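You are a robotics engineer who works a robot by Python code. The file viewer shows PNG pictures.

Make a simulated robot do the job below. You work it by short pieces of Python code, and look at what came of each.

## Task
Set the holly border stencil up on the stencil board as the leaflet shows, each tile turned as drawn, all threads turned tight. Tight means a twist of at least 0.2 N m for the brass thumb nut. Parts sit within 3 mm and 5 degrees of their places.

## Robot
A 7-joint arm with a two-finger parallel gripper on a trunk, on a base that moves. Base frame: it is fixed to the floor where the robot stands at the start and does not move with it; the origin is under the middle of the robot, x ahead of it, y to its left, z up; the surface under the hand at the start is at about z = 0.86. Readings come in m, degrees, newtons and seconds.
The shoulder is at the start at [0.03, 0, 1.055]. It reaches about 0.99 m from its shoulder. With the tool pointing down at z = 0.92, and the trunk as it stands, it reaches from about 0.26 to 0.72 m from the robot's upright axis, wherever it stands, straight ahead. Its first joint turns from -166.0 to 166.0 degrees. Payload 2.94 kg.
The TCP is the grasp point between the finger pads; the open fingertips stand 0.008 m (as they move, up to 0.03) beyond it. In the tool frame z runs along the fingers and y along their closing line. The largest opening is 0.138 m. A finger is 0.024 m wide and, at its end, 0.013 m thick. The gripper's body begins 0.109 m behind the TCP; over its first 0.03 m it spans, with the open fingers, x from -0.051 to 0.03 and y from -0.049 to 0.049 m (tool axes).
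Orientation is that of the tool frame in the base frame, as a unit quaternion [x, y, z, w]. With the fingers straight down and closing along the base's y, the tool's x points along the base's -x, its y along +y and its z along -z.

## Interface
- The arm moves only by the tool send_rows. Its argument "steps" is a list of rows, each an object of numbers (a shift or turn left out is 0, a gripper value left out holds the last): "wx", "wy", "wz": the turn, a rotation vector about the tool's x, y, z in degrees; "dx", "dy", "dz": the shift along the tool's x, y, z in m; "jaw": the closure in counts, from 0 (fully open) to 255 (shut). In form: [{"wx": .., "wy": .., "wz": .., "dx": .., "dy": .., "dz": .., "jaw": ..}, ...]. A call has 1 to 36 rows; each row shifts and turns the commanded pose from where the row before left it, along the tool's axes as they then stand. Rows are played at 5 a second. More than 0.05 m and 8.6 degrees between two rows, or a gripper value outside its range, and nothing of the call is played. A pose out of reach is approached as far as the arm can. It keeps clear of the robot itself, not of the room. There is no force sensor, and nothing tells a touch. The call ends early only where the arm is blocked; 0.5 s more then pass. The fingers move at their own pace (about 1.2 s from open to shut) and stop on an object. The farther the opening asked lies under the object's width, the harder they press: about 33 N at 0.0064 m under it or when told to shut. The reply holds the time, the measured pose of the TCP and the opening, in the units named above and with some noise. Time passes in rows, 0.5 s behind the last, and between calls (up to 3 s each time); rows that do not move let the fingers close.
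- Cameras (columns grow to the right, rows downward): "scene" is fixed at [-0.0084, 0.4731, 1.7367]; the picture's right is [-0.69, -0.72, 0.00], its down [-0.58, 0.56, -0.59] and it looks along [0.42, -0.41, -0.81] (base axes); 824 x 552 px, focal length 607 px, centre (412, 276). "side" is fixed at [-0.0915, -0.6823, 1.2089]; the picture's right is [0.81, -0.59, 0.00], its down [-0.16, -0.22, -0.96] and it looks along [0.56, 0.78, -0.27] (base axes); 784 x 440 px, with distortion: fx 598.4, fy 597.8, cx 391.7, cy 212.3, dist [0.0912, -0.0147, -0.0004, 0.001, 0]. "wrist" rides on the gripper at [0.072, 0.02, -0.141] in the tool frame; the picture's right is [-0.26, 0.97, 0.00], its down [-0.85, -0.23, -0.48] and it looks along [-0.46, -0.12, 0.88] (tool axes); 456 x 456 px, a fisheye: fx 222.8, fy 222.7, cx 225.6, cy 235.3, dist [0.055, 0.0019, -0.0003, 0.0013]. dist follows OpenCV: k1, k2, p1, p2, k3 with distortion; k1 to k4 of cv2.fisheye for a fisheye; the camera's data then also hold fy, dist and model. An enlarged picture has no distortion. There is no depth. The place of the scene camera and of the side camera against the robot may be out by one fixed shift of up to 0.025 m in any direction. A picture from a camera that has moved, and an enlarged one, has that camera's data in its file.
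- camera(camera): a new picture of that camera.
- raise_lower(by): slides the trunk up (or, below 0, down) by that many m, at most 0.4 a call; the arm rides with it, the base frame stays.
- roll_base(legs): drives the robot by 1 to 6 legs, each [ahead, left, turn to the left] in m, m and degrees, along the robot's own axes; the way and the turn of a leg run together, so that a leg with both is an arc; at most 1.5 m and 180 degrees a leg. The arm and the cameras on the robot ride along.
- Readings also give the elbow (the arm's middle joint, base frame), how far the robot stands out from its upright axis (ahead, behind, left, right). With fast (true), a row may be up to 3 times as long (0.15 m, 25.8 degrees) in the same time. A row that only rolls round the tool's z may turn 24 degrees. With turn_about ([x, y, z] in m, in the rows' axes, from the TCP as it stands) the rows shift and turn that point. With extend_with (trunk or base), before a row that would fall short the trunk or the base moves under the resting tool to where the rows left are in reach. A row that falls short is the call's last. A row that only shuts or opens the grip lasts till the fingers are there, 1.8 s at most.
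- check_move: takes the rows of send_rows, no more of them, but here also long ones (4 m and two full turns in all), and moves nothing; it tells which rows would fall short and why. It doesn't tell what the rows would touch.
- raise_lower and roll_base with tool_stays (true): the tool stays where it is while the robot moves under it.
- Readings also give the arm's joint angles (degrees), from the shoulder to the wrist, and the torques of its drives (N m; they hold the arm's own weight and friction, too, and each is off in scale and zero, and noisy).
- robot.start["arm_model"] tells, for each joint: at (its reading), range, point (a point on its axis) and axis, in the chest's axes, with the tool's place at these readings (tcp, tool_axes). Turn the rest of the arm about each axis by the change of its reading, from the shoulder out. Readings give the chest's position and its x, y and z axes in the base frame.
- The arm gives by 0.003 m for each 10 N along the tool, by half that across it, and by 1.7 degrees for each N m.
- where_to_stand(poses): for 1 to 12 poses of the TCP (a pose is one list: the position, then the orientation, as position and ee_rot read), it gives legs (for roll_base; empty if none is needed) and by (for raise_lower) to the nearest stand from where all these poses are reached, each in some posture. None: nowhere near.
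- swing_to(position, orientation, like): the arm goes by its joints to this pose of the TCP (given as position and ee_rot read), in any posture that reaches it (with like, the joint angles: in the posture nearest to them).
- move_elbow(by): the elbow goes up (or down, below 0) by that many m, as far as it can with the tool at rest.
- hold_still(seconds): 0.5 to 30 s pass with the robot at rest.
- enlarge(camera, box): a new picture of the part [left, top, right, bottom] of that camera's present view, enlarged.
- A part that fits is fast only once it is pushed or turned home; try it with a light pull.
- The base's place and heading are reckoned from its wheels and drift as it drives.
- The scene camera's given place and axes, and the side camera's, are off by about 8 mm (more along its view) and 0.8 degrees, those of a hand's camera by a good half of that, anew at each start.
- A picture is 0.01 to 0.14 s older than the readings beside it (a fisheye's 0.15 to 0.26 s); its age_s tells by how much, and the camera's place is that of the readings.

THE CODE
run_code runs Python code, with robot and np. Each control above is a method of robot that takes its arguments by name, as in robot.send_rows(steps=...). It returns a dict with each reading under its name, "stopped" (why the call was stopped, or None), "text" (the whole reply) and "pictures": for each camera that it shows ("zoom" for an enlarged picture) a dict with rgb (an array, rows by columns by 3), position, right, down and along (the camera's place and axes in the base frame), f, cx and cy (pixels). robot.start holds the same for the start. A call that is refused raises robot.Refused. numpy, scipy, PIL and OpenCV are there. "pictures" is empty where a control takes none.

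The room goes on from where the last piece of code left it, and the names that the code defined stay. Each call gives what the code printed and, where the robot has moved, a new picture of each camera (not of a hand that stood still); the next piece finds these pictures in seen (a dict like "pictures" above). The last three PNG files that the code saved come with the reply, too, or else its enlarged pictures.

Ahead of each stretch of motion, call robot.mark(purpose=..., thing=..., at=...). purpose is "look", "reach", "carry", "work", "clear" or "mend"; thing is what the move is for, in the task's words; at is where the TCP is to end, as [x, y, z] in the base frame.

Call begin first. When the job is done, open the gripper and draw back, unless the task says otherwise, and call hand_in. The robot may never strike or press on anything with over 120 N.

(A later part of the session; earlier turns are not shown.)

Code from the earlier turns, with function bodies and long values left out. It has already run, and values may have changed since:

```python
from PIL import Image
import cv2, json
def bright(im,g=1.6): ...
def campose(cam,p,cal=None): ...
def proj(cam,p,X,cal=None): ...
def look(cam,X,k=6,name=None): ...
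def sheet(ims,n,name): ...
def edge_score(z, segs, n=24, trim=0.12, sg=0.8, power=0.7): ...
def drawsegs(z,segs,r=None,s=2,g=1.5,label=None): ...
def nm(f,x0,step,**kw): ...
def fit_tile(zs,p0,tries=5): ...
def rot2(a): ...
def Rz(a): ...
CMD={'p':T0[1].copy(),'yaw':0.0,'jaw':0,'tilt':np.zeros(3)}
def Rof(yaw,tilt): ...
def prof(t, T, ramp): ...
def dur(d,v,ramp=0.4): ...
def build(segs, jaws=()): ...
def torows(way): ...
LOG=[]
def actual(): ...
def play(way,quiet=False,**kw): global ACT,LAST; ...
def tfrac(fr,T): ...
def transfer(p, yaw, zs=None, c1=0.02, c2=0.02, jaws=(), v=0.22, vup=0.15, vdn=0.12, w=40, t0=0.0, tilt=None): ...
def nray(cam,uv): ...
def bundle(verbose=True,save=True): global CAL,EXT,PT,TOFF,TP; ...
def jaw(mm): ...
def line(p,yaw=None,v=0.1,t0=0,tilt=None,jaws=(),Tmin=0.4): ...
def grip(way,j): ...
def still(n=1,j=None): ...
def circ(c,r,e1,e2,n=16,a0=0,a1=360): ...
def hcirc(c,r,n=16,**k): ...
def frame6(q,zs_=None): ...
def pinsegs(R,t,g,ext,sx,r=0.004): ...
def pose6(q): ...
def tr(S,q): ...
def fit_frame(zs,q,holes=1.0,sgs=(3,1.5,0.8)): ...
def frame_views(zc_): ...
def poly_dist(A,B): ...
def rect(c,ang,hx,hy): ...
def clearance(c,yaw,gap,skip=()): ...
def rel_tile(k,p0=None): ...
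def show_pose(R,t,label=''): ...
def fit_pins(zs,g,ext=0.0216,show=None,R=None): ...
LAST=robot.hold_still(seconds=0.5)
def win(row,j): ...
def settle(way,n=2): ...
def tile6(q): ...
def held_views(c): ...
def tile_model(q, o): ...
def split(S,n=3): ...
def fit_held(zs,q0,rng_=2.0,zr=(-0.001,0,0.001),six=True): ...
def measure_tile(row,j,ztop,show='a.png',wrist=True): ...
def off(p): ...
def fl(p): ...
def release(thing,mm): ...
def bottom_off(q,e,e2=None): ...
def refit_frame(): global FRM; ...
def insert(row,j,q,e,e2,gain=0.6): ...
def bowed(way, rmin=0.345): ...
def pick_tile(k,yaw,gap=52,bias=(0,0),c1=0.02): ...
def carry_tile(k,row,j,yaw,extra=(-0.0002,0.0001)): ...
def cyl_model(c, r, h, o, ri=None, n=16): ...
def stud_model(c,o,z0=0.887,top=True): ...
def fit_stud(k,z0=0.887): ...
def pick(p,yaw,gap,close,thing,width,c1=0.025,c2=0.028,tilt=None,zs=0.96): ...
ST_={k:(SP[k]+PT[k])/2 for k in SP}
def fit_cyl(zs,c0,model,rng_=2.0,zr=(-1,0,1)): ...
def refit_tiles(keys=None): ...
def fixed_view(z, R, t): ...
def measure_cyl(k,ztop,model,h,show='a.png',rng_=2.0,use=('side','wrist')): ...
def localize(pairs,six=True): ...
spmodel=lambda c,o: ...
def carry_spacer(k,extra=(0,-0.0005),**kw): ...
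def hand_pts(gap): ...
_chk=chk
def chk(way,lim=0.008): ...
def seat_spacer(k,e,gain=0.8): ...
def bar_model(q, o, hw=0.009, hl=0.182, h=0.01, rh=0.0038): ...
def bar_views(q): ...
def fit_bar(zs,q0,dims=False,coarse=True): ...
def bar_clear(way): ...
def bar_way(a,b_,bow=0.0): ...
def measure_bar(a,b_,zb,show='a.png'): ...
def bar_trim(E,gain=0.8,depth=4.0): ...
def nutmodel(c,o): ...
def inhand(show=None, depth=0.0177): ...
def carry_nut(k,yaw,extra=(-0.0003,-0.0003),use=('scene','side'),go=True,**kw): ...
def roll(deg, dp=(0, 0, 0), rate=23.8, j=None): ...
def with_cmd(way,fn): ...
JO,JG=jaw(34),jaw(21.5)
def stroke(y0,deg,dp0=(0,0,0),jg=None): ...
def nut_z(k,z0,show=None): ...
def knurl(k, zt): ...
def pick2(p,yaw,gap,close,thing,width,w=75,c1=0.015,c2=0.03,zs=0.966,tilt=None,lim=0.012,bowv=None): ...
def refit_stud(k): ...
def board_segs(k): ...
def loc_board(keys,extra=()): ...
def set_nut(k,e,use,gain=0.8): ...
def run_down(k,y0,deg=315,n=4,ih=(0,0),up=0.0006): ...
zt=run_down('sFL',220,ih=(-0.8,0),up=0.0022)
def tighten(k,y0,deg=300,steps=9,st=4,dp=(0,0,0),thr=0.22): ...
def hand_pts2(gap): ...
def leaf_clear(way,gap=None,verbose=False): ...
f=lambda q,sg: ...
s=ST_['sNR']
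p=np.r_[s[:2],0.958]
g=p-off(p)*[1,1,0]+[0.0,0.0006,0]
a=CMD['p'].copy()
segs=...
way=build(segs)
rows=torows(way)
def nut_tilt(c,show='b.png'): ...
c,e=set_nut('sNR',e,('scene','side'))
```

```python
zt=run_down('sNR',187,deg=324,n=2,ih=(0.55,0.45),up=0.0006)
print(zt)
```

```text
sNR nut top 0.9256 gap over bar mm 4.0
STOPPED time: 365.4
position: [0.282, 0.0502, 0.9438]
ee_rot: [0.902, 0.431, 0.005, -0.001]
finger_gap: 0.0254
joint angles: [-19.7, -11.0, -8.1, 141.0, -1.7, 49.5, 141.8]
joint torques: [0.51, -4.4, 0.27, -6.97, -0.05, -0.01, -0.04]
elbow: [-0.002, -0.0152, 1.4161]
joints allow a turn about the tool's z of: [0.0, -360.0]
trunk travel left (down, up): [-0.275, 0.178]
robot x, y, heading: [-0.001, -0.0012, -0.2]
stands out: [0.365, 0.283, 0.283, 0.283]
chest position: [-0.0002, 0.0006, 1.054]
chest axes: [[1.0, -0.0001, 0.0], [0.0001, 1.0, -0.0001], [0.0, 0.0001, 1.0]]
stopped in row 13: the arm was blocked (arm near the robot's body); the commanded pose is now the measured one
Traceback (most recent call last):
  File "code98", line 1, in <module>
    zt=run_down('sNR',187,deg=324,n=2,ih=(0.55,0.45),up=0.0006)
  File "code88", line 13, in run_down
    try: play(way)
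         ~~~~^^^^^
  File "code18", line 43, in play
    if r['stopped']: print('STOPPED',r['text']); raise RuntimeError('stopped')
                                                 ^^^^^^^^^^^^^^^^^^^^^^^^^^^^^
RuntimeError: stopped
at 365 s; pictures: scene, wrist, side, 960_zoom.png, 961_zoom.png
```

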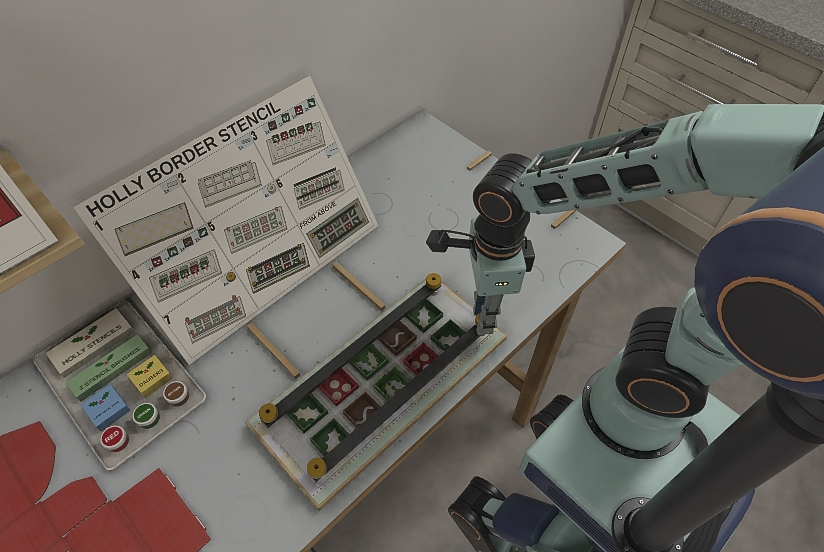

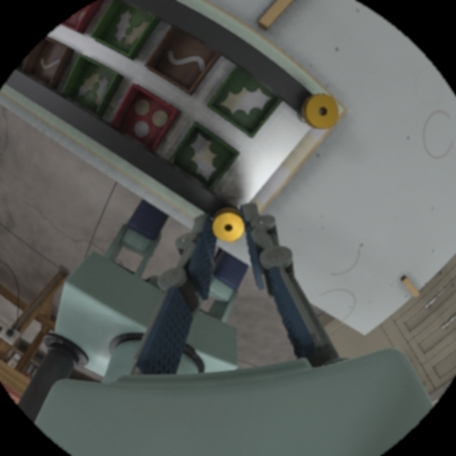

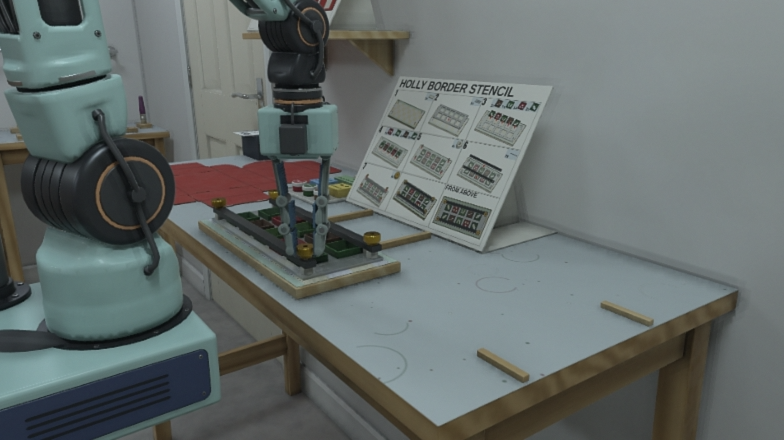

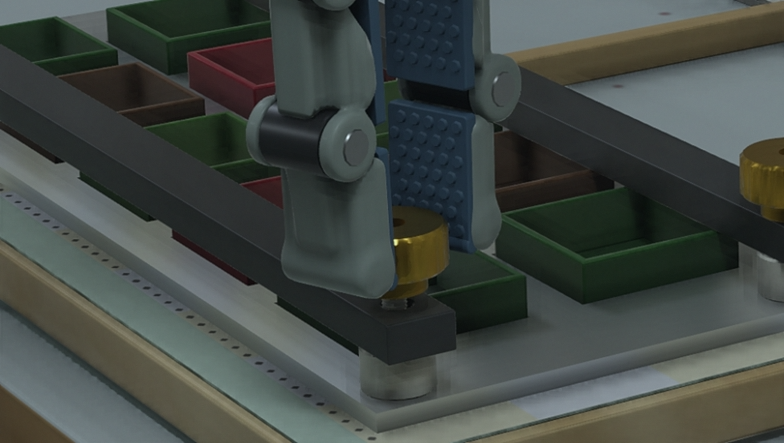

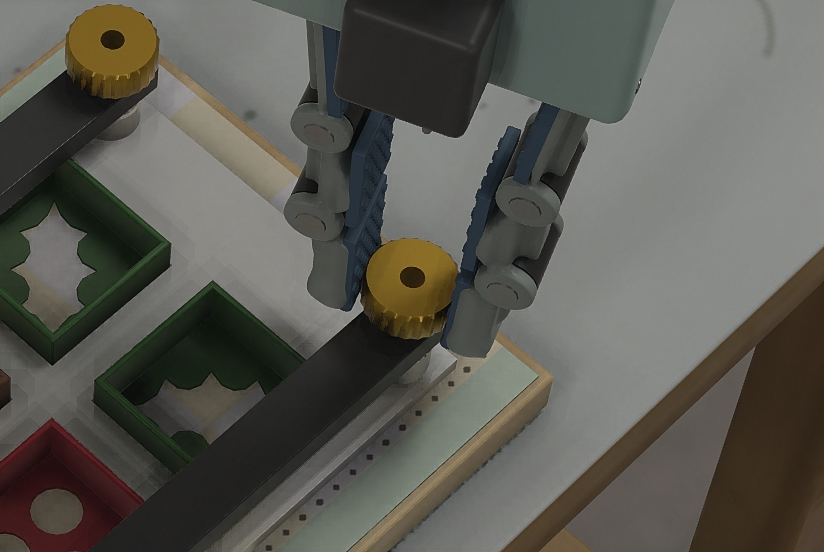

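```python
print(CMD); ACT=actual(); print(ACT[0],ACT[1],ACT[2])
print(max(l['joint angles'][6] for l in LOG if 'joint angles' in l), min(l['joint angles'][6] for l in LOG if 'joint angles' in l))
print(robot.start['arm_model'])
print(nut_z('sNR',0.925,'a.png')); print(inhand())
for l in LOG[-45:]:
    print(l['time'],l['position'],l['joint angles'],l['elbow'],l['chest position'][2])
```

```text
{'p': array([0.283 , 0.0469, 0.9477]), 'yaw': -137.0, 'jaw': 216.2, 'tilt': array([ 0.1, -0.2,  0. ])}
[0.2825 0.0504 0.9434] -129.0062462582938 [ 0.3481 -0.4299 -0.    ]
170.0 -143.6
{'at': [7.93, 2.93, 16.75, 89.05, -0.85, 88.14, 8.82], 'range': [[-164.0, 164.0], [-84.0, 118.0], [-147.0, 147.0], [2.0, 147.0], [-164.0, 164.0], [-115.0, 115.0], [-172.0, 172.0]], 'point': [[0.03, 0.0, -0.14], [0.03, 0.0, 0.0], [0.0355, -0.0008, 0.1079], [0.082, 0.0027, 0.3579], [0.1938, 0.0196, 0.3884], [0.4288, 0.0561, 0.3807], [0.4288, 0.056, 0.3107]], 'axis': [[0.0, 0.0, -1.0], [0.1379, 0.9904, 0.0], [0.0506, -0.0071, 0.9987], [-0.1529, 0.9881, 0.0147], [0.9876, 0.1533, -0.0324], [-0.1534, 0.9882, 0.0], [0.0001, 0.0, -1.0]], 'slides': [False, False, False, False, False, False, False], 'tcp': [0.4289, 0.056, 0.1087], 'tool_axes': [[-1.0, 0.0, -0.0001], [0.0, 1.0, 0.0], [0.0001, 0.0, -1.0]]}
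sNR nut top 0.925 gap over bar mm 3.4
0.925
(array([ 0.482 ,  0.6094, 17.7058]), array([-1.6193, -0.1052, 22.4545]))
231.7 [0.3939, 0.0491, 0.9354] [26.4, 8.4, 36.3, 123.3, -6.4, 50.1, 143.9] [0.1109, -0.0135, 1.4066] 1.0555
232.2 [0.3938, 0.0492, 0.9352] [25.1, 8.3, 35.0, 123.3, -6.2, 50.1, 152.6] [0.1117, -0.0158, 1.4058] 1.0555
233.3 [0.3936, 0.0492, 0.9352] [24.1, 7.9, 33.7, 123.5, -5.5, 49.8, 161.4] [0.1096, -0.0134, 1.4047] 1.0554
233.9 [0.3936, 0.0491, 0.9354] [22.9, 7.9, 32.5, 123.4, -5.4, 50.0, 170.0] [0.1106, -0.0129, 1.4046] 1.0555
236.3 [0.3943, 0.0483, 0.9403] [30.1, 8.4, 40.2, 123.2, -6.9, 50.3, 114.6] [0.1085, -0.021, 1.4066] 1.0558
236.8 [0.3943, 0.0487, 0.9403] [29.7, 8.3, 39.9, 123.3, -7.0, 50.2, 116.5] [0.1085, -0.021, 1.4066] 1.0558
237.3 [0.3936, 0.0485, 0.9398] [29.4, 8.1, 39.6, 123.4, -6.8, 50.0, 118.9] [0.1078, -0.0178, 1.4052] 1.0558
237.8 [0.3936, 0.0477, 0.9392] [29.3, 8.2, 39.1, 123.3, -6.3, 50.2, 120.7] [0.1078, -0.0178, 1.4052] 1.0558
238.2 [0.3936, 0.0478, 0.9392] [28.6, 8.3, 38.7, 123.1, -6.7, 50.4, 123.9] [0.1049, -0.0198, 1.4069] 1.0559
239.7 [0.3938, 0.0496, 0.9368] [28.5, 8.4, 38.6, 123.3, -6.7, 50.1, 124.4] [0.1097, -0.0211, 1.4063] 1.0558
246.8 [0.6393, -0.12, 0.8927] [38.3, 59.0, 56.1, 66.5, -47.0, 76.6, -56.9] [0.3005, -0.1707, 1.2238] 1.0558
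252.3 [0.2849, 0.39, 0.9481] [-1.5, 53.8, 86.7, 104.0, -55.5, 79.0, -124.0] [0.3195, 0.0401, 1.2671] 1.0547
254.0 [0.2823, 0.3898, 0.9414] [-1.9, 54.1, 85.9, 104.5, -56.0, 78.3, -123.6] [0.3209, 0.044, 1.2648] 1.0547
257.4 [0.2832, 0.39, 0.941] [-38.9, 21.2, 22.3, 104.4, -9.6, 56.0, 155.1] [0.1438, 0.1111, 1.3806] 1.0549
265.3 [0.2823, 0.3893, 0.9389] [-38.9, 21.2, 22.2, 104.7, -9.6, 55.6, 155.1] [0.1438, 0.1111, 1.3806] 1.0548
273.1 [0.2818, 0.3896, 0.9378] [-39.2, 21.4, 21.8, 104.7, -9.4, 55.5, 154.9] [0.1486, 0.1146, 1.3805] 1.0544
280.8 [0.2824, 0.3906, 0.9373] [-40.5, 21.4, 20.3, 104.5, -9.0, 55.6, 154.7] [0.1417, 0.1153, 1.3801] 1.0549
288.4 [0.283, 0.3896, 0.9354] [-33.8, 22.7, 28.5, 104.6, -12.7, 55.8, 127.2] [0.1592, 0.1062, 1.3757] 1.0547
289.0 [0.2829, 0.3898, 0.9354] [-34.8, 22.5, 27.4, 104.6, -12.4, 55.8, 131.5] [0.161, 0.1077, 1.3751] 1.0548
289.4 [0.2829, 0.3899, 0.9353] [-35.5, 22.5, 26.6, 104.5, -12.0, 55.8, 134.8] [0.1561, 0.11, 1.3758] 1.0547
289.9 [0.283, 0.3897, 0.9353] [-36.1, 22.4, 25.7, 104.5, -11.5, 55.8, 138.3] [0.1515, 0.1091, 1.3731] 1.0547
290.7 [0.2828, 0.39, 0.9352] [-36.9, 22.0, 24.9, 104.8, -11.2, 55.4, 142.1] [0.15, 0.1126, 1.3768] 1.0547
291.7 [0.283, 0.3894, 0.9352] [-37.5, 21.9, 24.0, 104.8, -10.7, 55.4, 145.5] [0.1499, 0.1139, 1.3773] 1.0547
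292.2 [0.283, 0.3896, 0.9354] [-38.1, 21.9, 23.2, 104.7, -10.3, 55.5, 149.0] [0.1504, 0.111, 1.3767] 1.0547
292.8 [0.283, 0.3899, 0.9356] [-38.8, 21.8, 22.3, 104.5, -9.8, 55.6, 152.8] [0.1476, 0.1136, 1.3756] 1.0547
293.2 [0.283, 0.3899, 0.9359] [-39.5, 21.5, 21.5, 104.7, -9.4, 55.3, 156.7] [0.1488, 0.1108, 1.3764] 1.0547
293.9 [0.2829, 0.39, 0.9362] [-40.3, 21.3, 20.5, 104.8, -9.0, 55.2, 160.6] [0.1428, 0.1144, 1.377] 1.0547
295.1 [0.2809, 0.3886, 0.9337] [-40.3, 21.4, 20.5, 104.9, -9.0, 55.2, 160.6] [0.1428, 0.1144, 1.377] 1.0547
300.9 [0.6461, -0.1727, 0.8907] [27.9, 53.2, 25.0, 59.8, -20.9, 71.0, -65.0] [0.3086, -0.1327, 1.2492] 1.0553
306.6 [0.3951, 0.3894, 0.9469] [-6.3, 45.5, 64.2, 88.2, -42.1, 72.9, -143.6] [0.2912, 0.061, 1.2972] 1.054
308.3 [0.3944, 0.3889, 0.9388] [-6.6, 46.0, 63.7, 88.7, -42.6, 72.1, -143.2] [0.2941, 0.0642, 1.2939] 1.0541
311.8 [0.3952, 0.3898, 0.9384] [-48.9, 30.2, -2.8, 88.7, 1.7, 61.0, 141.0] [0.1699, 0.1575, 1.3461] 1.0554
319.7 [0.3956, 0.3893, 0.9384] [-50.0, 30.1, -4.4, 88.7, 2.6, 61.2, 140.1] [0.1695, 0.1602, 1.3504] 1.0551
327.6 [0.395, 0.3885, 0.937] [-50.1, 30.2, -4.5, 88.8, 2.7, 61.0, 139.9] [0.165, 0.1608, 1.3464] 1.0553
335.6 [0.3953, 0.3888, 0.9368] [-49.5, 30.2, -3.8, 89.0, 2.2, 60.7, 140.1] [0.1682, 0.1595, 1.3474] 1.0551
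343.8 [0.3943, 0.3889, 0.9361] [-44.5, 30.1, 3.4, 89.1, -2.0, 60.6, 108.6] [0.1763, 0.1502, 1.3467] 1.0541
344.9 [0.3944, 0.3891, 0.9362] [-45.0, 30.2, 2.6, 88.9, -1.6, 60.9, 111.8] [0.1772, 0.1507, 1.3466] 1.054
345.4 [0.3944, 0.3893, 0.9363] [-45.6, 30.3, 1.9, 88.7, -1.1, 61.1, 114.9] [0.1781, 0.1509, 1.3454] 1.0541
345.8 [0.3949, 0.39, 0.9368] [-46.0, 29.9, 1.2, 89.2, -0.7, 60.5, 117.8] [0.1766, 0.153, 1.3476] 1.0541
347.6 [0.3948, 0.389, 0.9365] [-46.1, 30.0, 1.1, 89.1, -0.6, 60.7, 118.3] [0.1766, 0.153, 1.3476] 1.0541
352.7 [0.6871, -0.0588, 0.9133] [5.4, 54.0, 0.8, 50.2, -0.8, 75.7, -4.7] [0.339, -0.0271, 1.2385] 1.0541
354.7 [0.6855, -0.0569, 0.8958] [5.3, 54.7, 0.8, 51.9, -0.8, 73.2, -4.6] [0.3405, -0.027, 1.2318] 1.0541
360.7 [0.2816, 0.0515, 0.9536] [-45.9, -13.9, -30.6, 139.9, -8.9, 52.4, -90.6] [0.0034, -0.0554, 1.4108] 1.0539
362.4 [0.2824, 0.0498, 0.9444] [-45.8, -12.7, -31.3, 140.6, -8.6, 50.5, -91.4] [0.0066, -0.0485, 1.412] 1.0539
365.4 [0.282, 0.0502, 0.9438] [-19.7, -11.0, -8.1, 141.0, -1.7, 49.5, 141.8] [-0.002, -0.0152, 1.4161] 1.054
at 365 s; pictures: a.png
```

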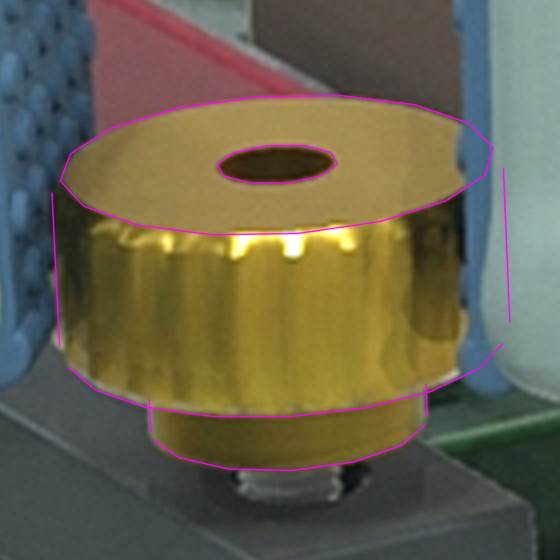

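```python
CMD.update(p=ACT[0].copy(),yaw=float(ACT[1]),tilt=np.r_[ACT[2][:2],0.0])
print(JO,JG,jaw(35))
robot.mark(purpose='work',thing='brass thumb nut',at=fl([ST_['sNR'][0],ST_['sNR'][1],0.943]))
v=np.r_[0.55e-3,0.45e-3,0]; dp=Rof(CMD['yaw'],np.zeros(3))@v
w=still(1,JO)
w=with_cmd(w,lambda:[(CMD['p']+dp,CMD['yaw']+6,np.zeros(3),JO)])
w=with_cmd(w,lambda:roll(CMD['yaw']-186))
_chk(w); r=play(w); print(r['text'])
robot.mark(purpose='mend',thing='brass thumb nut',at=fl(CMD['p']))
r=robot.move_elbow(by=-0.015); print(r['text'])
ACT=actual(); print((ACT[0]-CMD['p'])*1000,ACT[1],ACT[2]); print(inhand('a.png'))
```

```text
192.2 215.3 190.3
t 369.2 cmd [0.2832 0.0505 0.9434] 186.0 act-cmd mm [ 0.78 -0.93  1.3 ] dyaw 0.19 tilt [0.08 0.36] gap 0.0336 
   q [-73.5, -19.3, -54.2, 140.3, -19.5, 53.3, -153.4] tq [0.2, 0.66, 2.4, -7.04, 0.03, -0.03, -0.07] chest 1.0535
time: 369.2
position: [0.2837, 0.0492, 0.9435]
ee_rot: [0.998, 0.055, -0.003, 0.0]
finger_gap: 0.0336
joint angles: [-73.5, -19.3, -54.2, 140.3, -19.5, 53.3, -153.4]
joint torques: [0.2, 0.66, 2.4, -7.04, 0.03, -0.03, -0.07]
elbow: [0.0313, -0.1055, 1.4037]
joints allow a turn about the tool's z of: [290.0, -70.0]
trunk travel left (down, up): [-0.275, 0.178]
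robot x, y, heading: [-0.001, -0.0012, -0.2]
stands out: [0.383, 0.283, 0.283, 0.283]
chest position: [-0.0003, 0.0003, 1.0535]
chest axes: [[1.0, 0.0, 0.0001], [0.0, 1.0, 0.0004], [-0.0001, -0.0004, 1.0]]
time: 370.0
position: [0.284, 0.0497, 0.9435]
ee_rot: [0.999, 0.053, -0.003, 0.0]
finger_gap: 0.0336
joint angles: [-82.1, -24.3, -59.9, 140.3, -25.5, 55.4, -146.2]
joint torques: [0.43, 2.11, 2.92, -6.55, -0.01, 0.05, -0.05]
elbow: [0.0425, -0.1334, 1.3897]
trunk travel left (down, up): [-0.275, 0.178]
robot x, y, heading: [-0.001, -0.0012, -0.2]
stands out: [0.383, 0.283, 0.283, 0.283]
chest position: [-0.0001, 0.0003, 1.0537]
chest axes: [[1.0, 0.0, -0.0002], [0.0, 1.0, 0.0004], [0.0002, -0.0004, 1.0]]
[ 1.2297 -0.3576  1.3304] 185.95496992573234 [0.0658 0.1571 0.    ]
(array([-0.0168, -0.1127, 17.7002]), array([-1.056 , -0.4235, 19.6715]))
at 370 s; pictures: scene, wrist, side, a.png
```

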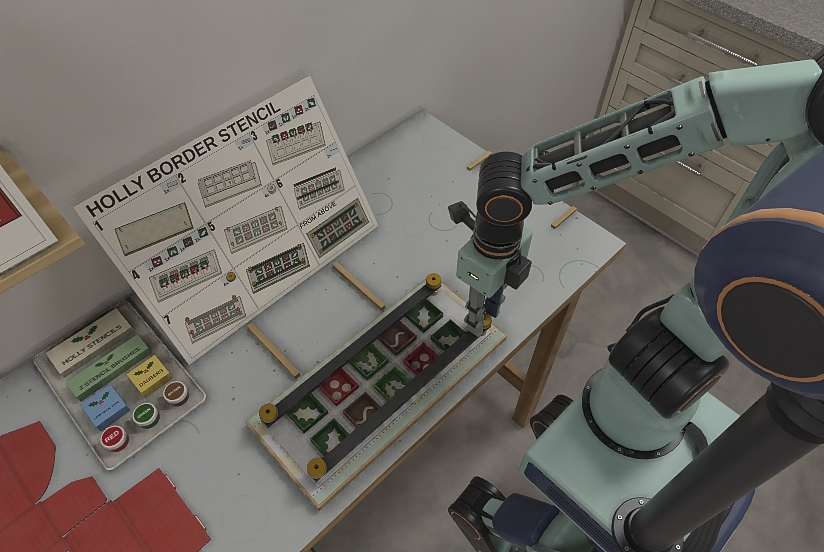

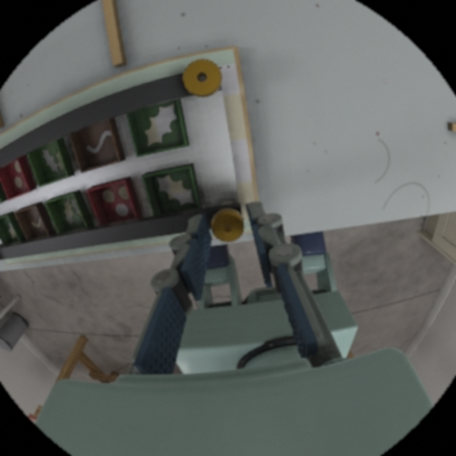

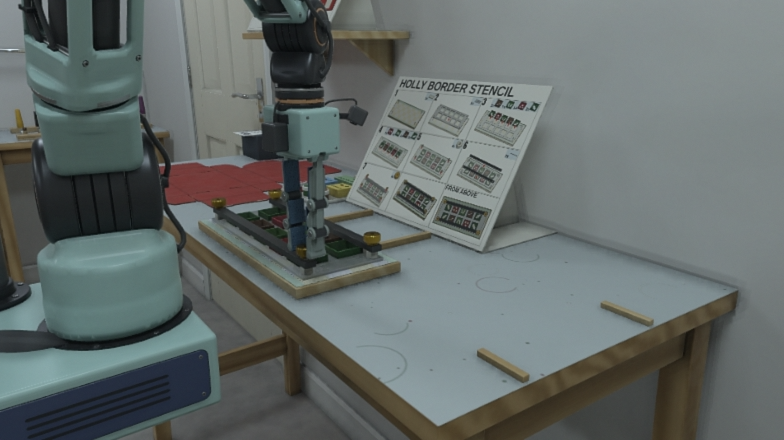

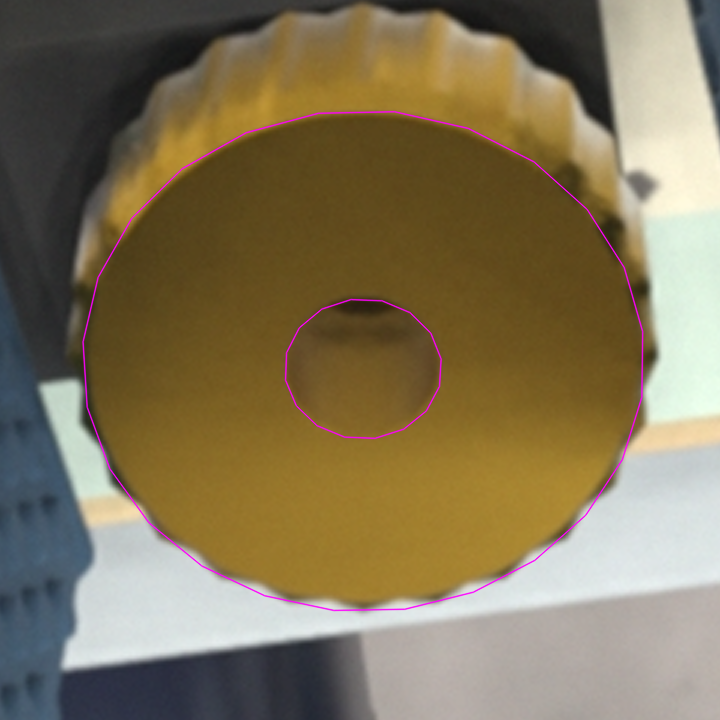

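```python
robot.mark(purpose='work',thing='brass thumb nut',at=fl([ST_['sNR'][0],ST_['sNR'][1],0.942]))
w=still(1,jaw(21)); w=with_cmd(w,lambda:roll(316,(0,0,-0.00088))); w=settle(w,1)
print(robot.check_move(steps=torows(w))['text'])
r=play(w); print(r['text'])
zt=nut_z('sNR',0.9241,'a.png'); print(inhand())
```

```text
every row is in reach
t 373.8 cmd [0.2832 0.0505 0.9425] -130.0 act-cmd mm [ 0.99 -0.38  0.89] dyaw -0.05 tilt [0.41 0.27] gap 0.0263 
   q [-22.5, -10.4, -10.6, 140.5, -2.1, 49.9, 143.4] tq [0.76, -4.99, 0.15, -7.26, -0.42, -0.55, -0.05] chest 1.0534
time: 373.8
position: [0.2839, 0.0497, 0.9429]
ee_rot: [0.907, 0.422, -0.001, -0.002]
finger_gap: 0.0263
joint angles: [-22.5, -10.4, -10.6, 140.5, -2.1, 49.9, 143.4]
joint torques: [0.76, -4.99, 0.15, -7.26, -0.42, -0.55, -0.05]
elbow: [0.002, -0.0188, 1.4138]
joints allow a turn about the tool's z of: [10.0, -360.0]
trunk travel left (down, up): [-0.275, 0.178]
robot x, y, heading: [-0.001, -0.0012, -0.2]
stands out: [0.369, 0.283, 0.283, 0.283]
chest position: [-0.0003, 0.0007, 1.0534]
chest axes: [[1.0, 0.0, 0.0002], [0.0, 1.0, -0.0002], [-0.0002, 0.0002, 1.0]]
sNR nut top 0.92414 gap over bar mm 2.54
(array([-0.2787,  0.452 , 17.6956]), array([-2.1993, -0.1299, 22.0473]))
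at 374 s; pictures: scene, wrist, side, a.png
```

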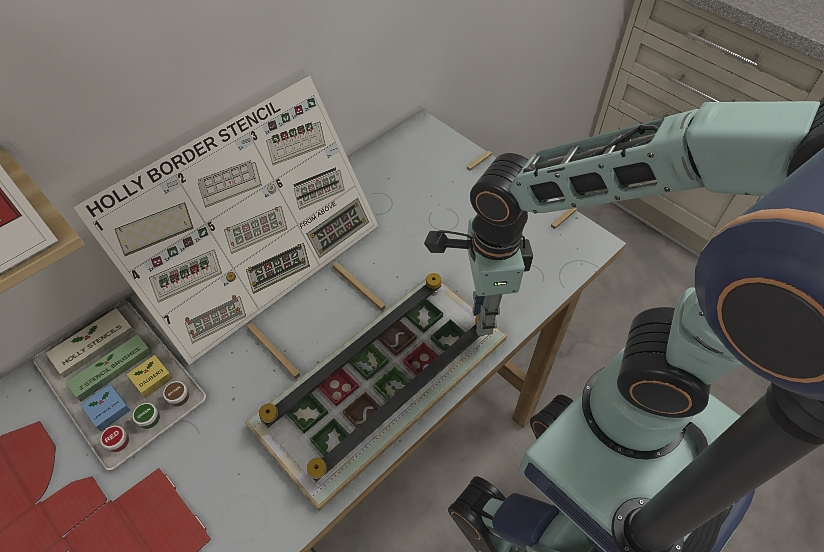

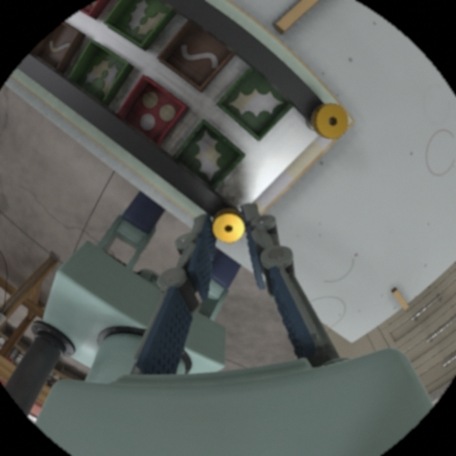

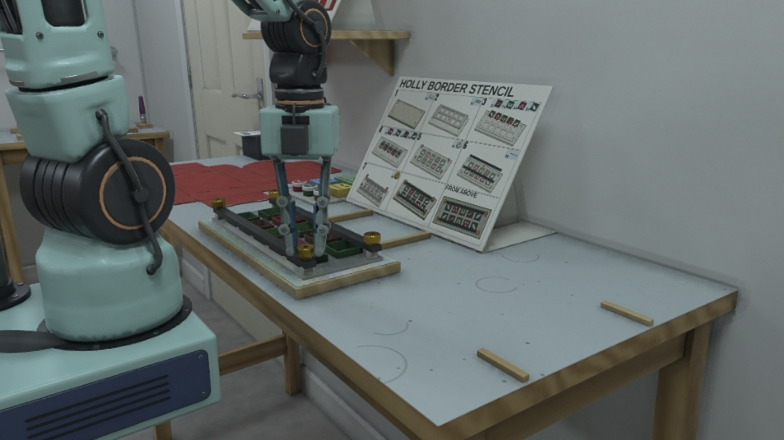

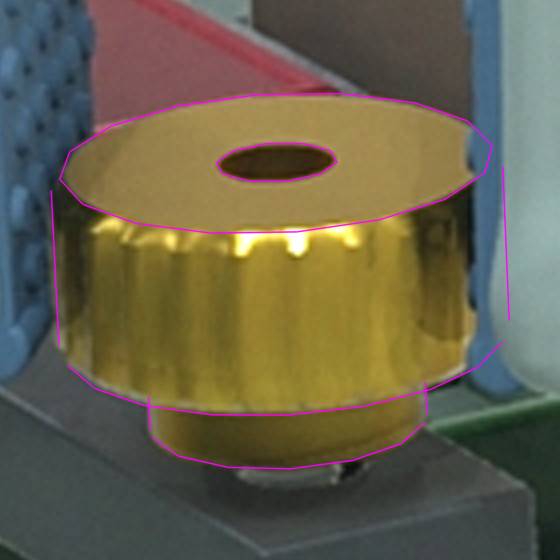

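```python
robot.mark(purpose='work',thing='brass thumb nut',at=fl([ST_['sNR'][0],ST_['sNR'][1],0.941]))
for i in range(2):
    w=settle(stroke(204,322,(0,0,0),jg=jaw(21)),1); _chk(w); r=play(w)
    z1=nut_z('sNR',zt-0.0009,'a.png'); d=(zt-z1)*1000; zt=z1; print(d,inhand(),r['elbow'])
    if d<0.5: break
```

```text
t 381.6 cmd [0.2832 0.0505 0.9416] -118.0 act-cmd mm [-0.26  1.41  0.56] dyaw -0.0 tilt [0.22 0.08] gap 0.0263 
   q [-23.7, -10.2, -11.7, 140.8, -2.4, 49.3, 131.8] tq [1.4, -4.81, -0.11, -7.48, -0.32, -0.4, -0.01] chest 1.0562
sNR nut top 0.92332 gap over bar mm 1.72
0.8200000000000429 (array([-0.3557,  0.4723, 17.6976]), array([-2.147 , -0.1023, 21.793 ])) [0.0088, -0.0191, 1.4139]
t 389.5 cmd [0.2832 0.0505 0.9407] -118.0 act-cmd mm [-0.44 -1.72 -0.97] dyaw -0.38 tilt [-0.02  0.25] gap 0.0252 
   q [-24.0, -10.2, -12.0, 140.9, -2.8, 49.3, 132.5] tq [-0.22, -4.54, 1.42, -8.41, 0.73, -0.95, -0.03] chest 1.0549
sNR nut top 0.92242 gap over bar mm 0.82
0.9000000000000119 (array([ 1.3945,  0.2945, 17.6956]), array([-0.1938, -0.0888, 21.0487])) [0.0047, -0.0216, 1.4123]
at 389 s; pictures: scene, wrist, side, a.png
```

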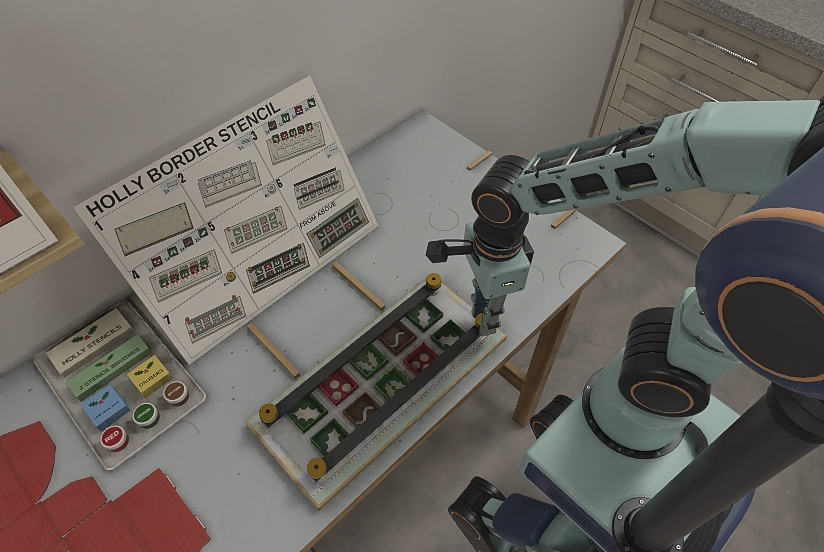

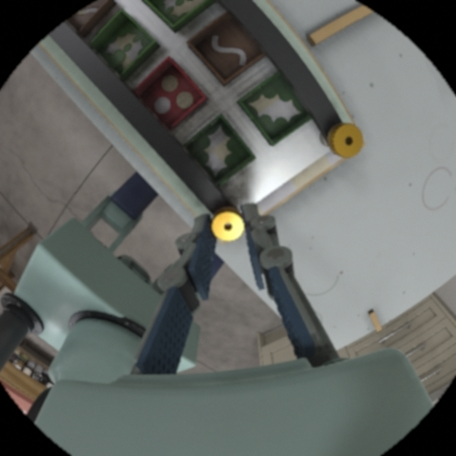

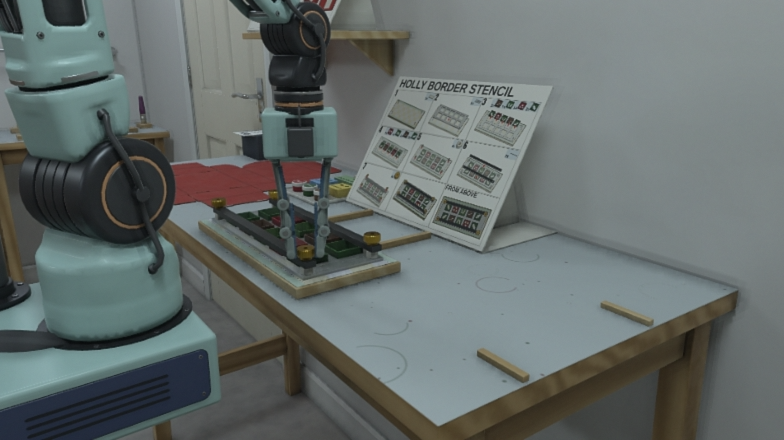

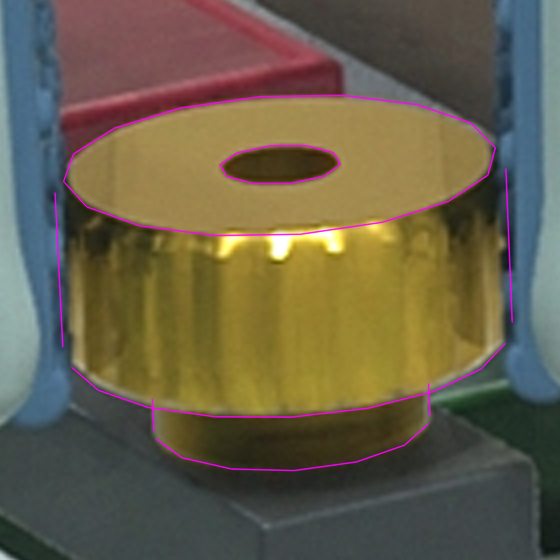

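```python
robot.mark(purpose='work',thing='brass thumb nut',at=fl([ST_['sNR'][0],ST_['sNR'][1],0.940]))
w=still(1,JO); w=with_cmd(w,lambda:roll(CMD['yaw']-206,(0.0002,0.0004,0))); _chk(w); r=play(w)
ih=inhand('a.png'); print(ih); print(r['text'])
```

```text
t 393.4 cmd [0.2834 0.0509 0.9407] 206.0 act-cmd mm [ 0.73 -0.71 -0.31] dyaw 0.17 tilt [-0.19 -0.03] gap 0.0336 
   q [-90.2, -30.5, -64.3, 140.9, -32.8, 58.2, -157.9] tq [0.86, 3.56, 3.78, -6.56, 0.11, -0.11, -0.02] chest 1.0545
(array([-0.4337, -0.2309, 17.6997]), array([-1.9309, -0.6661, 20.8345]))
time: 393.4
position: [0.2839, 0.0496, 0.9402]
ee_rot: [0.974, 0.227, -0.001, 0.001]
finger_gap: 0.0336
joint angles: [-90.2, -30.5, -64.3, 140.9, -32.8, 58.2, -157.9]
joint torques: [0.86, 3.56, 3.78, -6.56, 0.11, -0.11, -0.02]
elbow: [0.0611, -0.1719, 1.3714]
joints allow a turn about the tool's z of: [360.0, -50.0]
trunk travel left (down, up): [-0.275, 0.178]
robot x, y, heading: [-0.001, -0.0012, -0.2]
stands out: [0.378, 0.283, 0.283, 0.283]
chest position: [-0.0005, 0.0007, 1.0545]
chest axes: [[1.0, 0.0, 0.0002], [0.0, 1.0, -0.0003], [-0.0002, 0.0003, 1.0]]
at 393 s; pictures: scene, wrist, side, a.png
```

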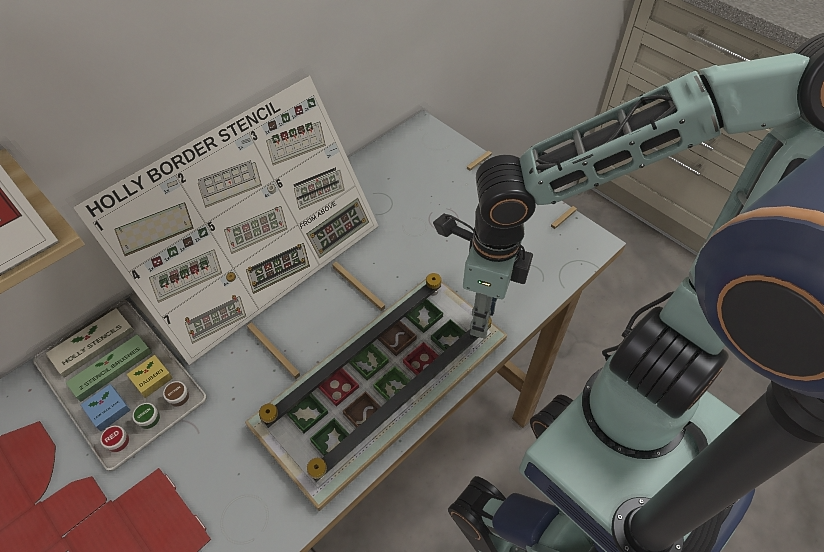

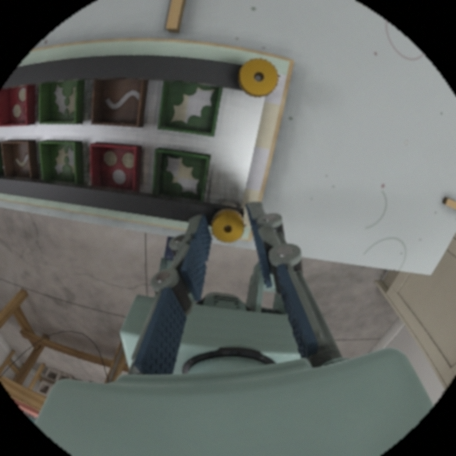

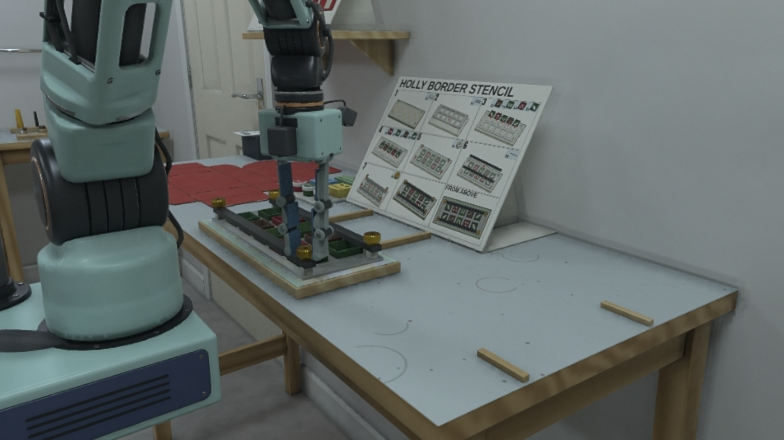

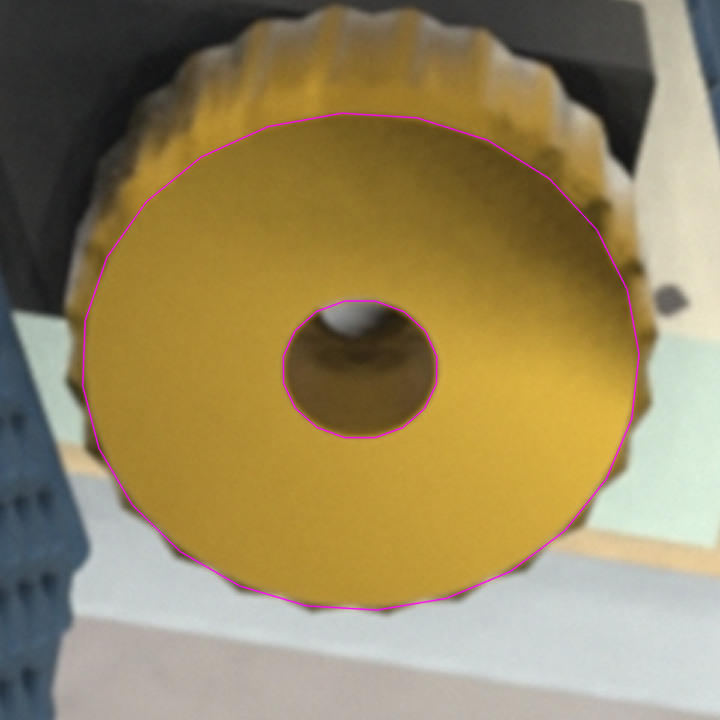

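```python
k='sNR'
w=still(1,255); w=with_cmd(w,lambda:roll(310,(0,0,-0.0008))); _chk(w); r=play(w)
K=[knurl(k,0.9215)]; T=[r['joint torques'][6]]; nut_z(k,0.9216)
for i in range(6):
    if T[-1]>=0.24 and i>0: break
    r=play(roll(4),quiet=True); T.append(r['joint torques'][6])
    print(round(CMD['yaw'],1),'torque',T[-1],'lag',round(ACT[1]-CMD['yaw'],2),'gap',r['finger_gap'],'j7',r['joint angles'][6],r['elbow']); K.append(knurl(k,0.9215))
nut_z(k,0.9216); Image.fromarray(cv2.resize(np.concatenate(K),None,fx=2,fy=1.5)).save('a.png'); print(T)
```

```text
t 397.4 cmd [0.2834 0.0509 0.9399] -104.0 act-cmd mm [-1.03  0.14 -1.3 ] dyaw 0.81 tilt [0.13 0.26] gap 0.0255 
   q [-27.2, -10.0, -14.9, 140.9, -3.1, 49.1, 117.8] tq [0.91, -5.19, -0.13, -7.53, 0.42, -0.58, 0.25] chest 1.0548
sNR nut top 0.92168 gap over bar mm 0.08
-108.0 torque 0.26 lag 0.52 gap 0.0259 j7 122.1 [0.0061, -0.0223, 1.4164]
sNR nut top 0.92168 gap over bar mm 0.08
[0.25, 0.26]
at 398 s; pictures: scene, wrist, side, a.png
```

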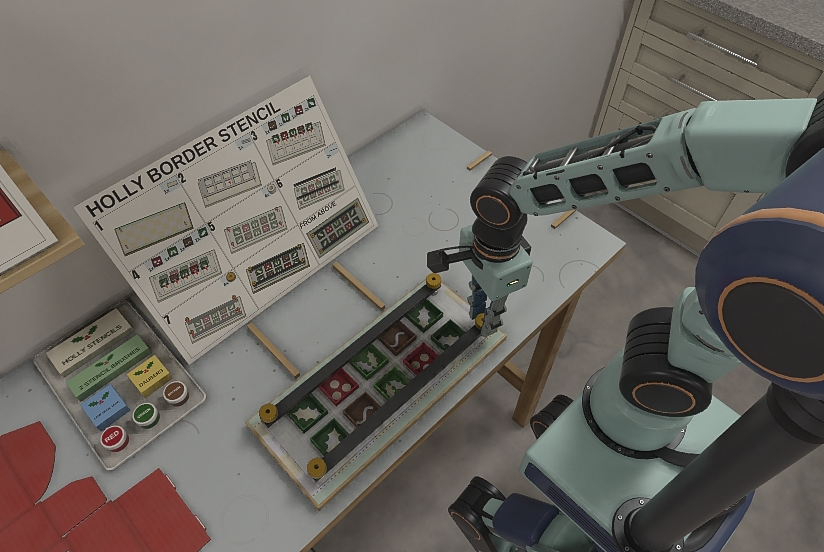

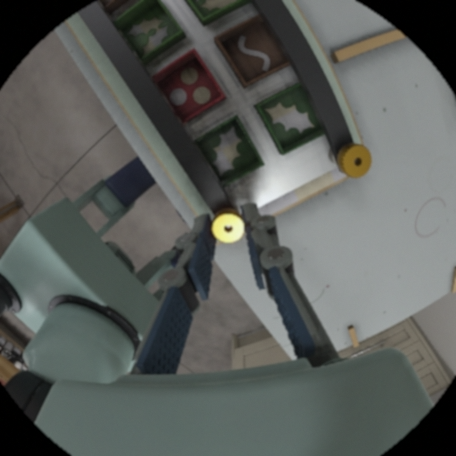

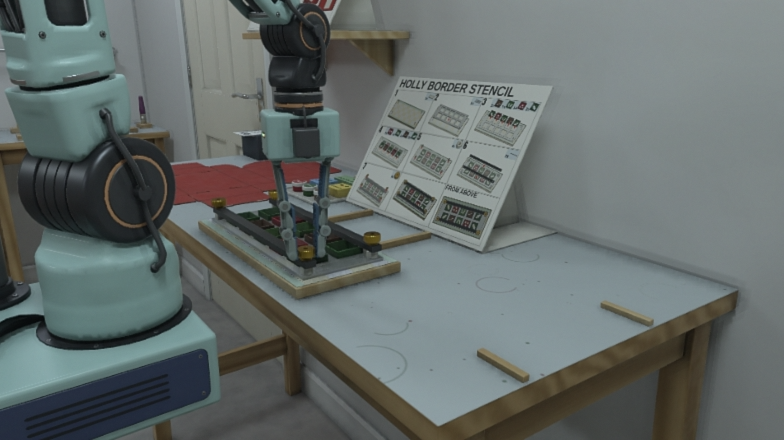

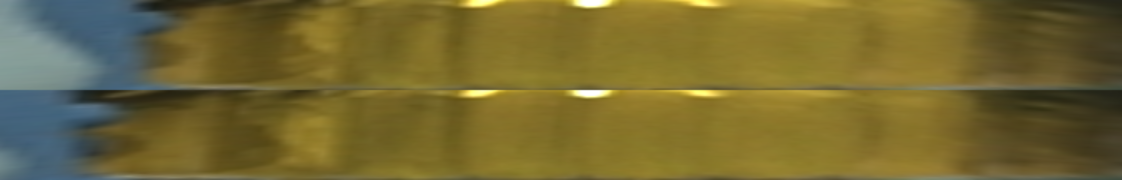

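```python
goal=[0.38,-0.12,1.05]
robot.mark(purpose='clear',thing='brass thumb nut',at=goal)
w=still(1,jaw(38))
w=with_cmd(w,lambda:transfer(goal,-70,c1=0.035,jaws=[(0.6,jaw(80))]))
w=settle(w,1)
_chk(w); print(leaf_clear(w),len(w)); 
r=play(w); print(r['text'])
```

```text
0.23654063031881925 11
t 400.9 cmd [ 0.38 -0.12  1.05] -70.0 act-cmd mm [-1.63 -1.17 -1.43] dyaw 0.02 tilt [0.01 0.16] gap 0.0792 
   q [-22.1, -0.4, -41.2, 111.4, -0.3, 69.0, 51.0] tq [-0.15, -6.53, 0.44, -7.68, 0.01, -0.11, -0.03] chest 1.0544
time: 400.9
position: [0.3803, -0.1227, 1.0502]
ee_rot: [0.574, 0.819, 0.0, -0.001]
finger_gap: 0.0792
joint angles: [-22.1, -0.4, -41.2, 111.4, -0.3, 69.0, 51.0]
joint torques: [-0.15, -6.53, 0.44, -7.68, 0.01, -0.11, -0.03]
elbow: [0.0582, -0.0104, 1.4152]
joints allow a turn about the tool's z of: [120.0, -220.0]
trunk travel left (down, up): [-0.275, 0.178]
robot x, y, heading: [-0.001, -0.0012, -0.2]
stands out: [0.441, 0.283, 0.283, 0.283]
chest position: [-0.0006, 0.0004, 1.0544]
chest axes: [[1.0, 0.0, 0.0002], [0.0, 1.0, 0.0001], [-0.0002, -0.0001, 1.0]]
at 401 s; pictures: scene, wrist, side
```

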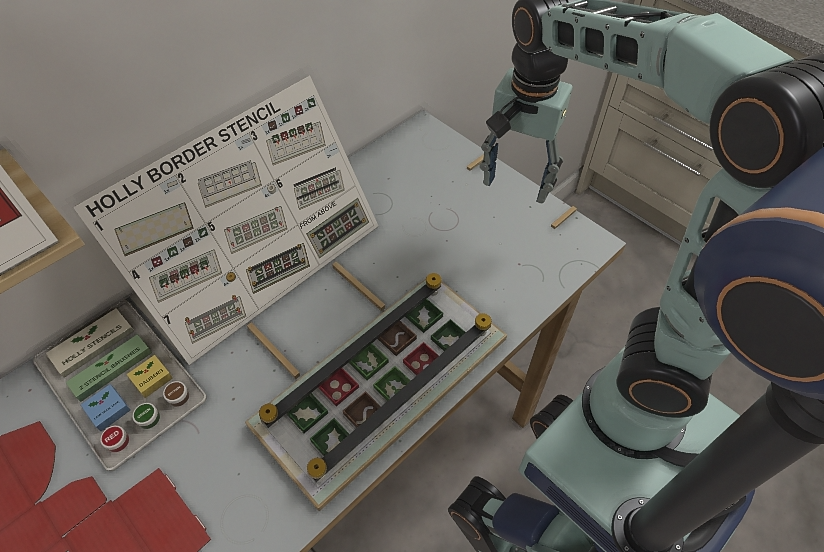

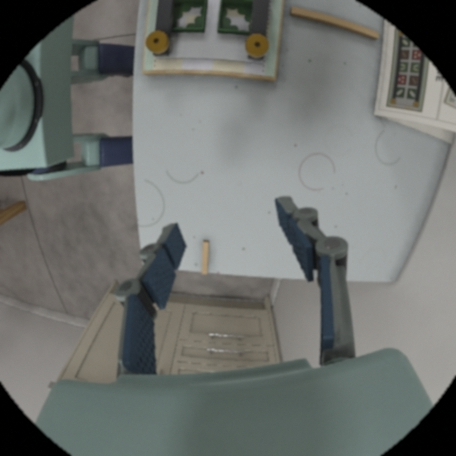

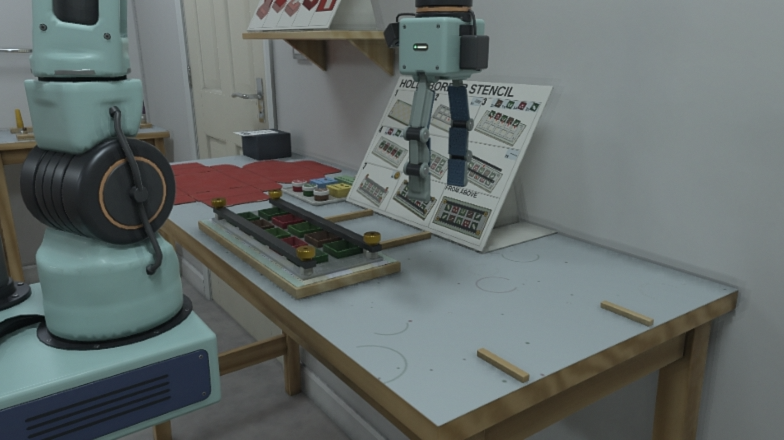

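```python
for k in ('sFR','sNL','sFL','sNR'): nut_z(k,0.9216)
a=robot.enlarge(camera='scene',box=[235,255,520,520])['pictures']['zoom']['rgb']; Image.fromarray(a).save('a.png')
b=robot.enlarge(camera='scene',box=[285,180,390,270])['pictures']['zoom']['rgb']; Image.fromarray(b).save('b.png')
c_=robot.enlarge(camera='side',box=[190,175,410,305])['pictures']['zoom']['rgb']; Image.fromarray(c_).save('c.png')
```

```text
sFR nut top 0.92168 gap over bar mm 0.08
sNL nut top 0.92168 gap over bar mm 0.08
sFL nut top 0.92168 gap over bar mm 0.08
sNR nut top 0.92168 gap over bar mm 0.08
at 401 s; pictures: a.png, b.png, c.png
```

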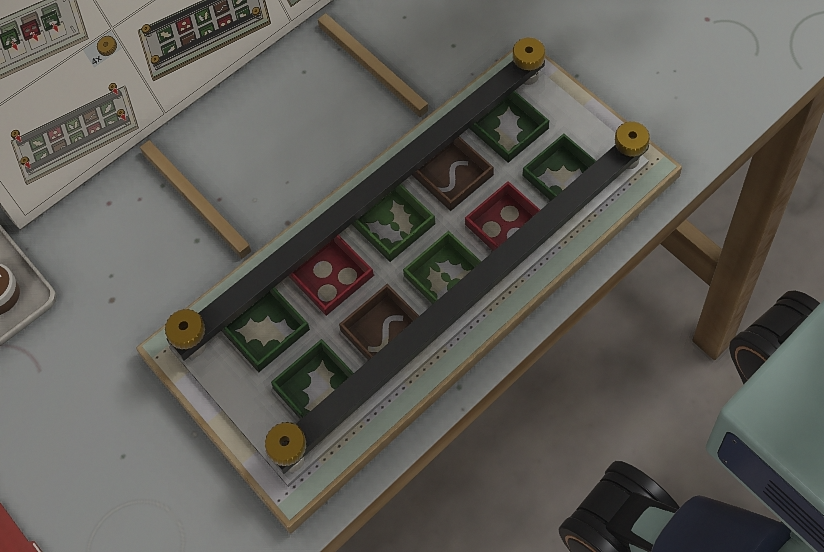

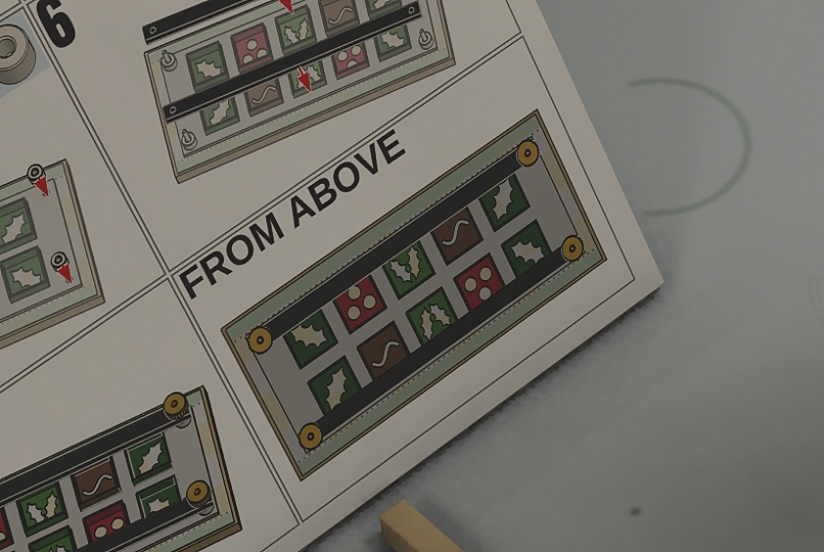

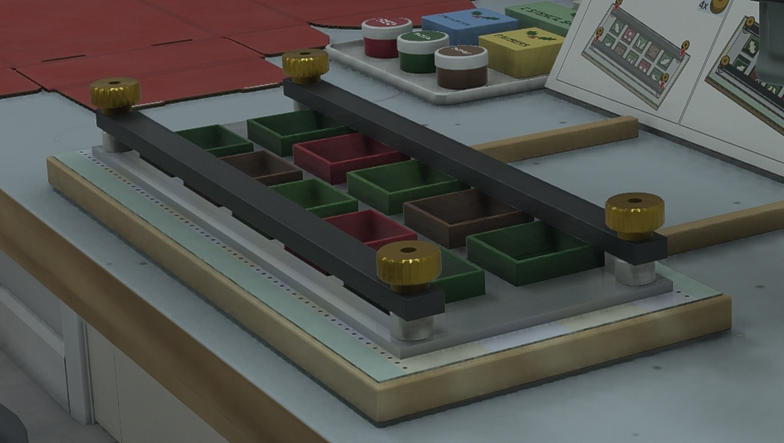

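```python
z=robot.enlarge(camera='scene',box=[235,255,520,520])['pictures']['zoom']['rgb']
def rect(im,pts,W=1100,H=440):
    dst=np.float32([[90,80],[W-90,80],[W-90,H-80+18],[90,H-80+18]])
    return cv2.warpPerspective(np.asarray(im).astype(np.uint8),cv2.getPerspectiveTransform(np.float32(pts),dst),(W,H+20),flags=cv2.INTER_CUBIC)
zz=look('scene',np.array([0.34,0.22,0.885]),2.2)
P=[proj('scene',zz,np.r_[ST_[k][:2],0.884]) for k in('sFL','sFR','sNR','sNL')]
A=bright(rect(zz['rgb'],np.array(P).reshape(4,2)),1.6)
B=bright(rect(b,[[260,340],[527,153],[572,248],[310,437]]),1.6)
Image.fromarray(np.concatenate([A,B])).save('a.png')
```

```text
at 401 s; pictures: a.png
```

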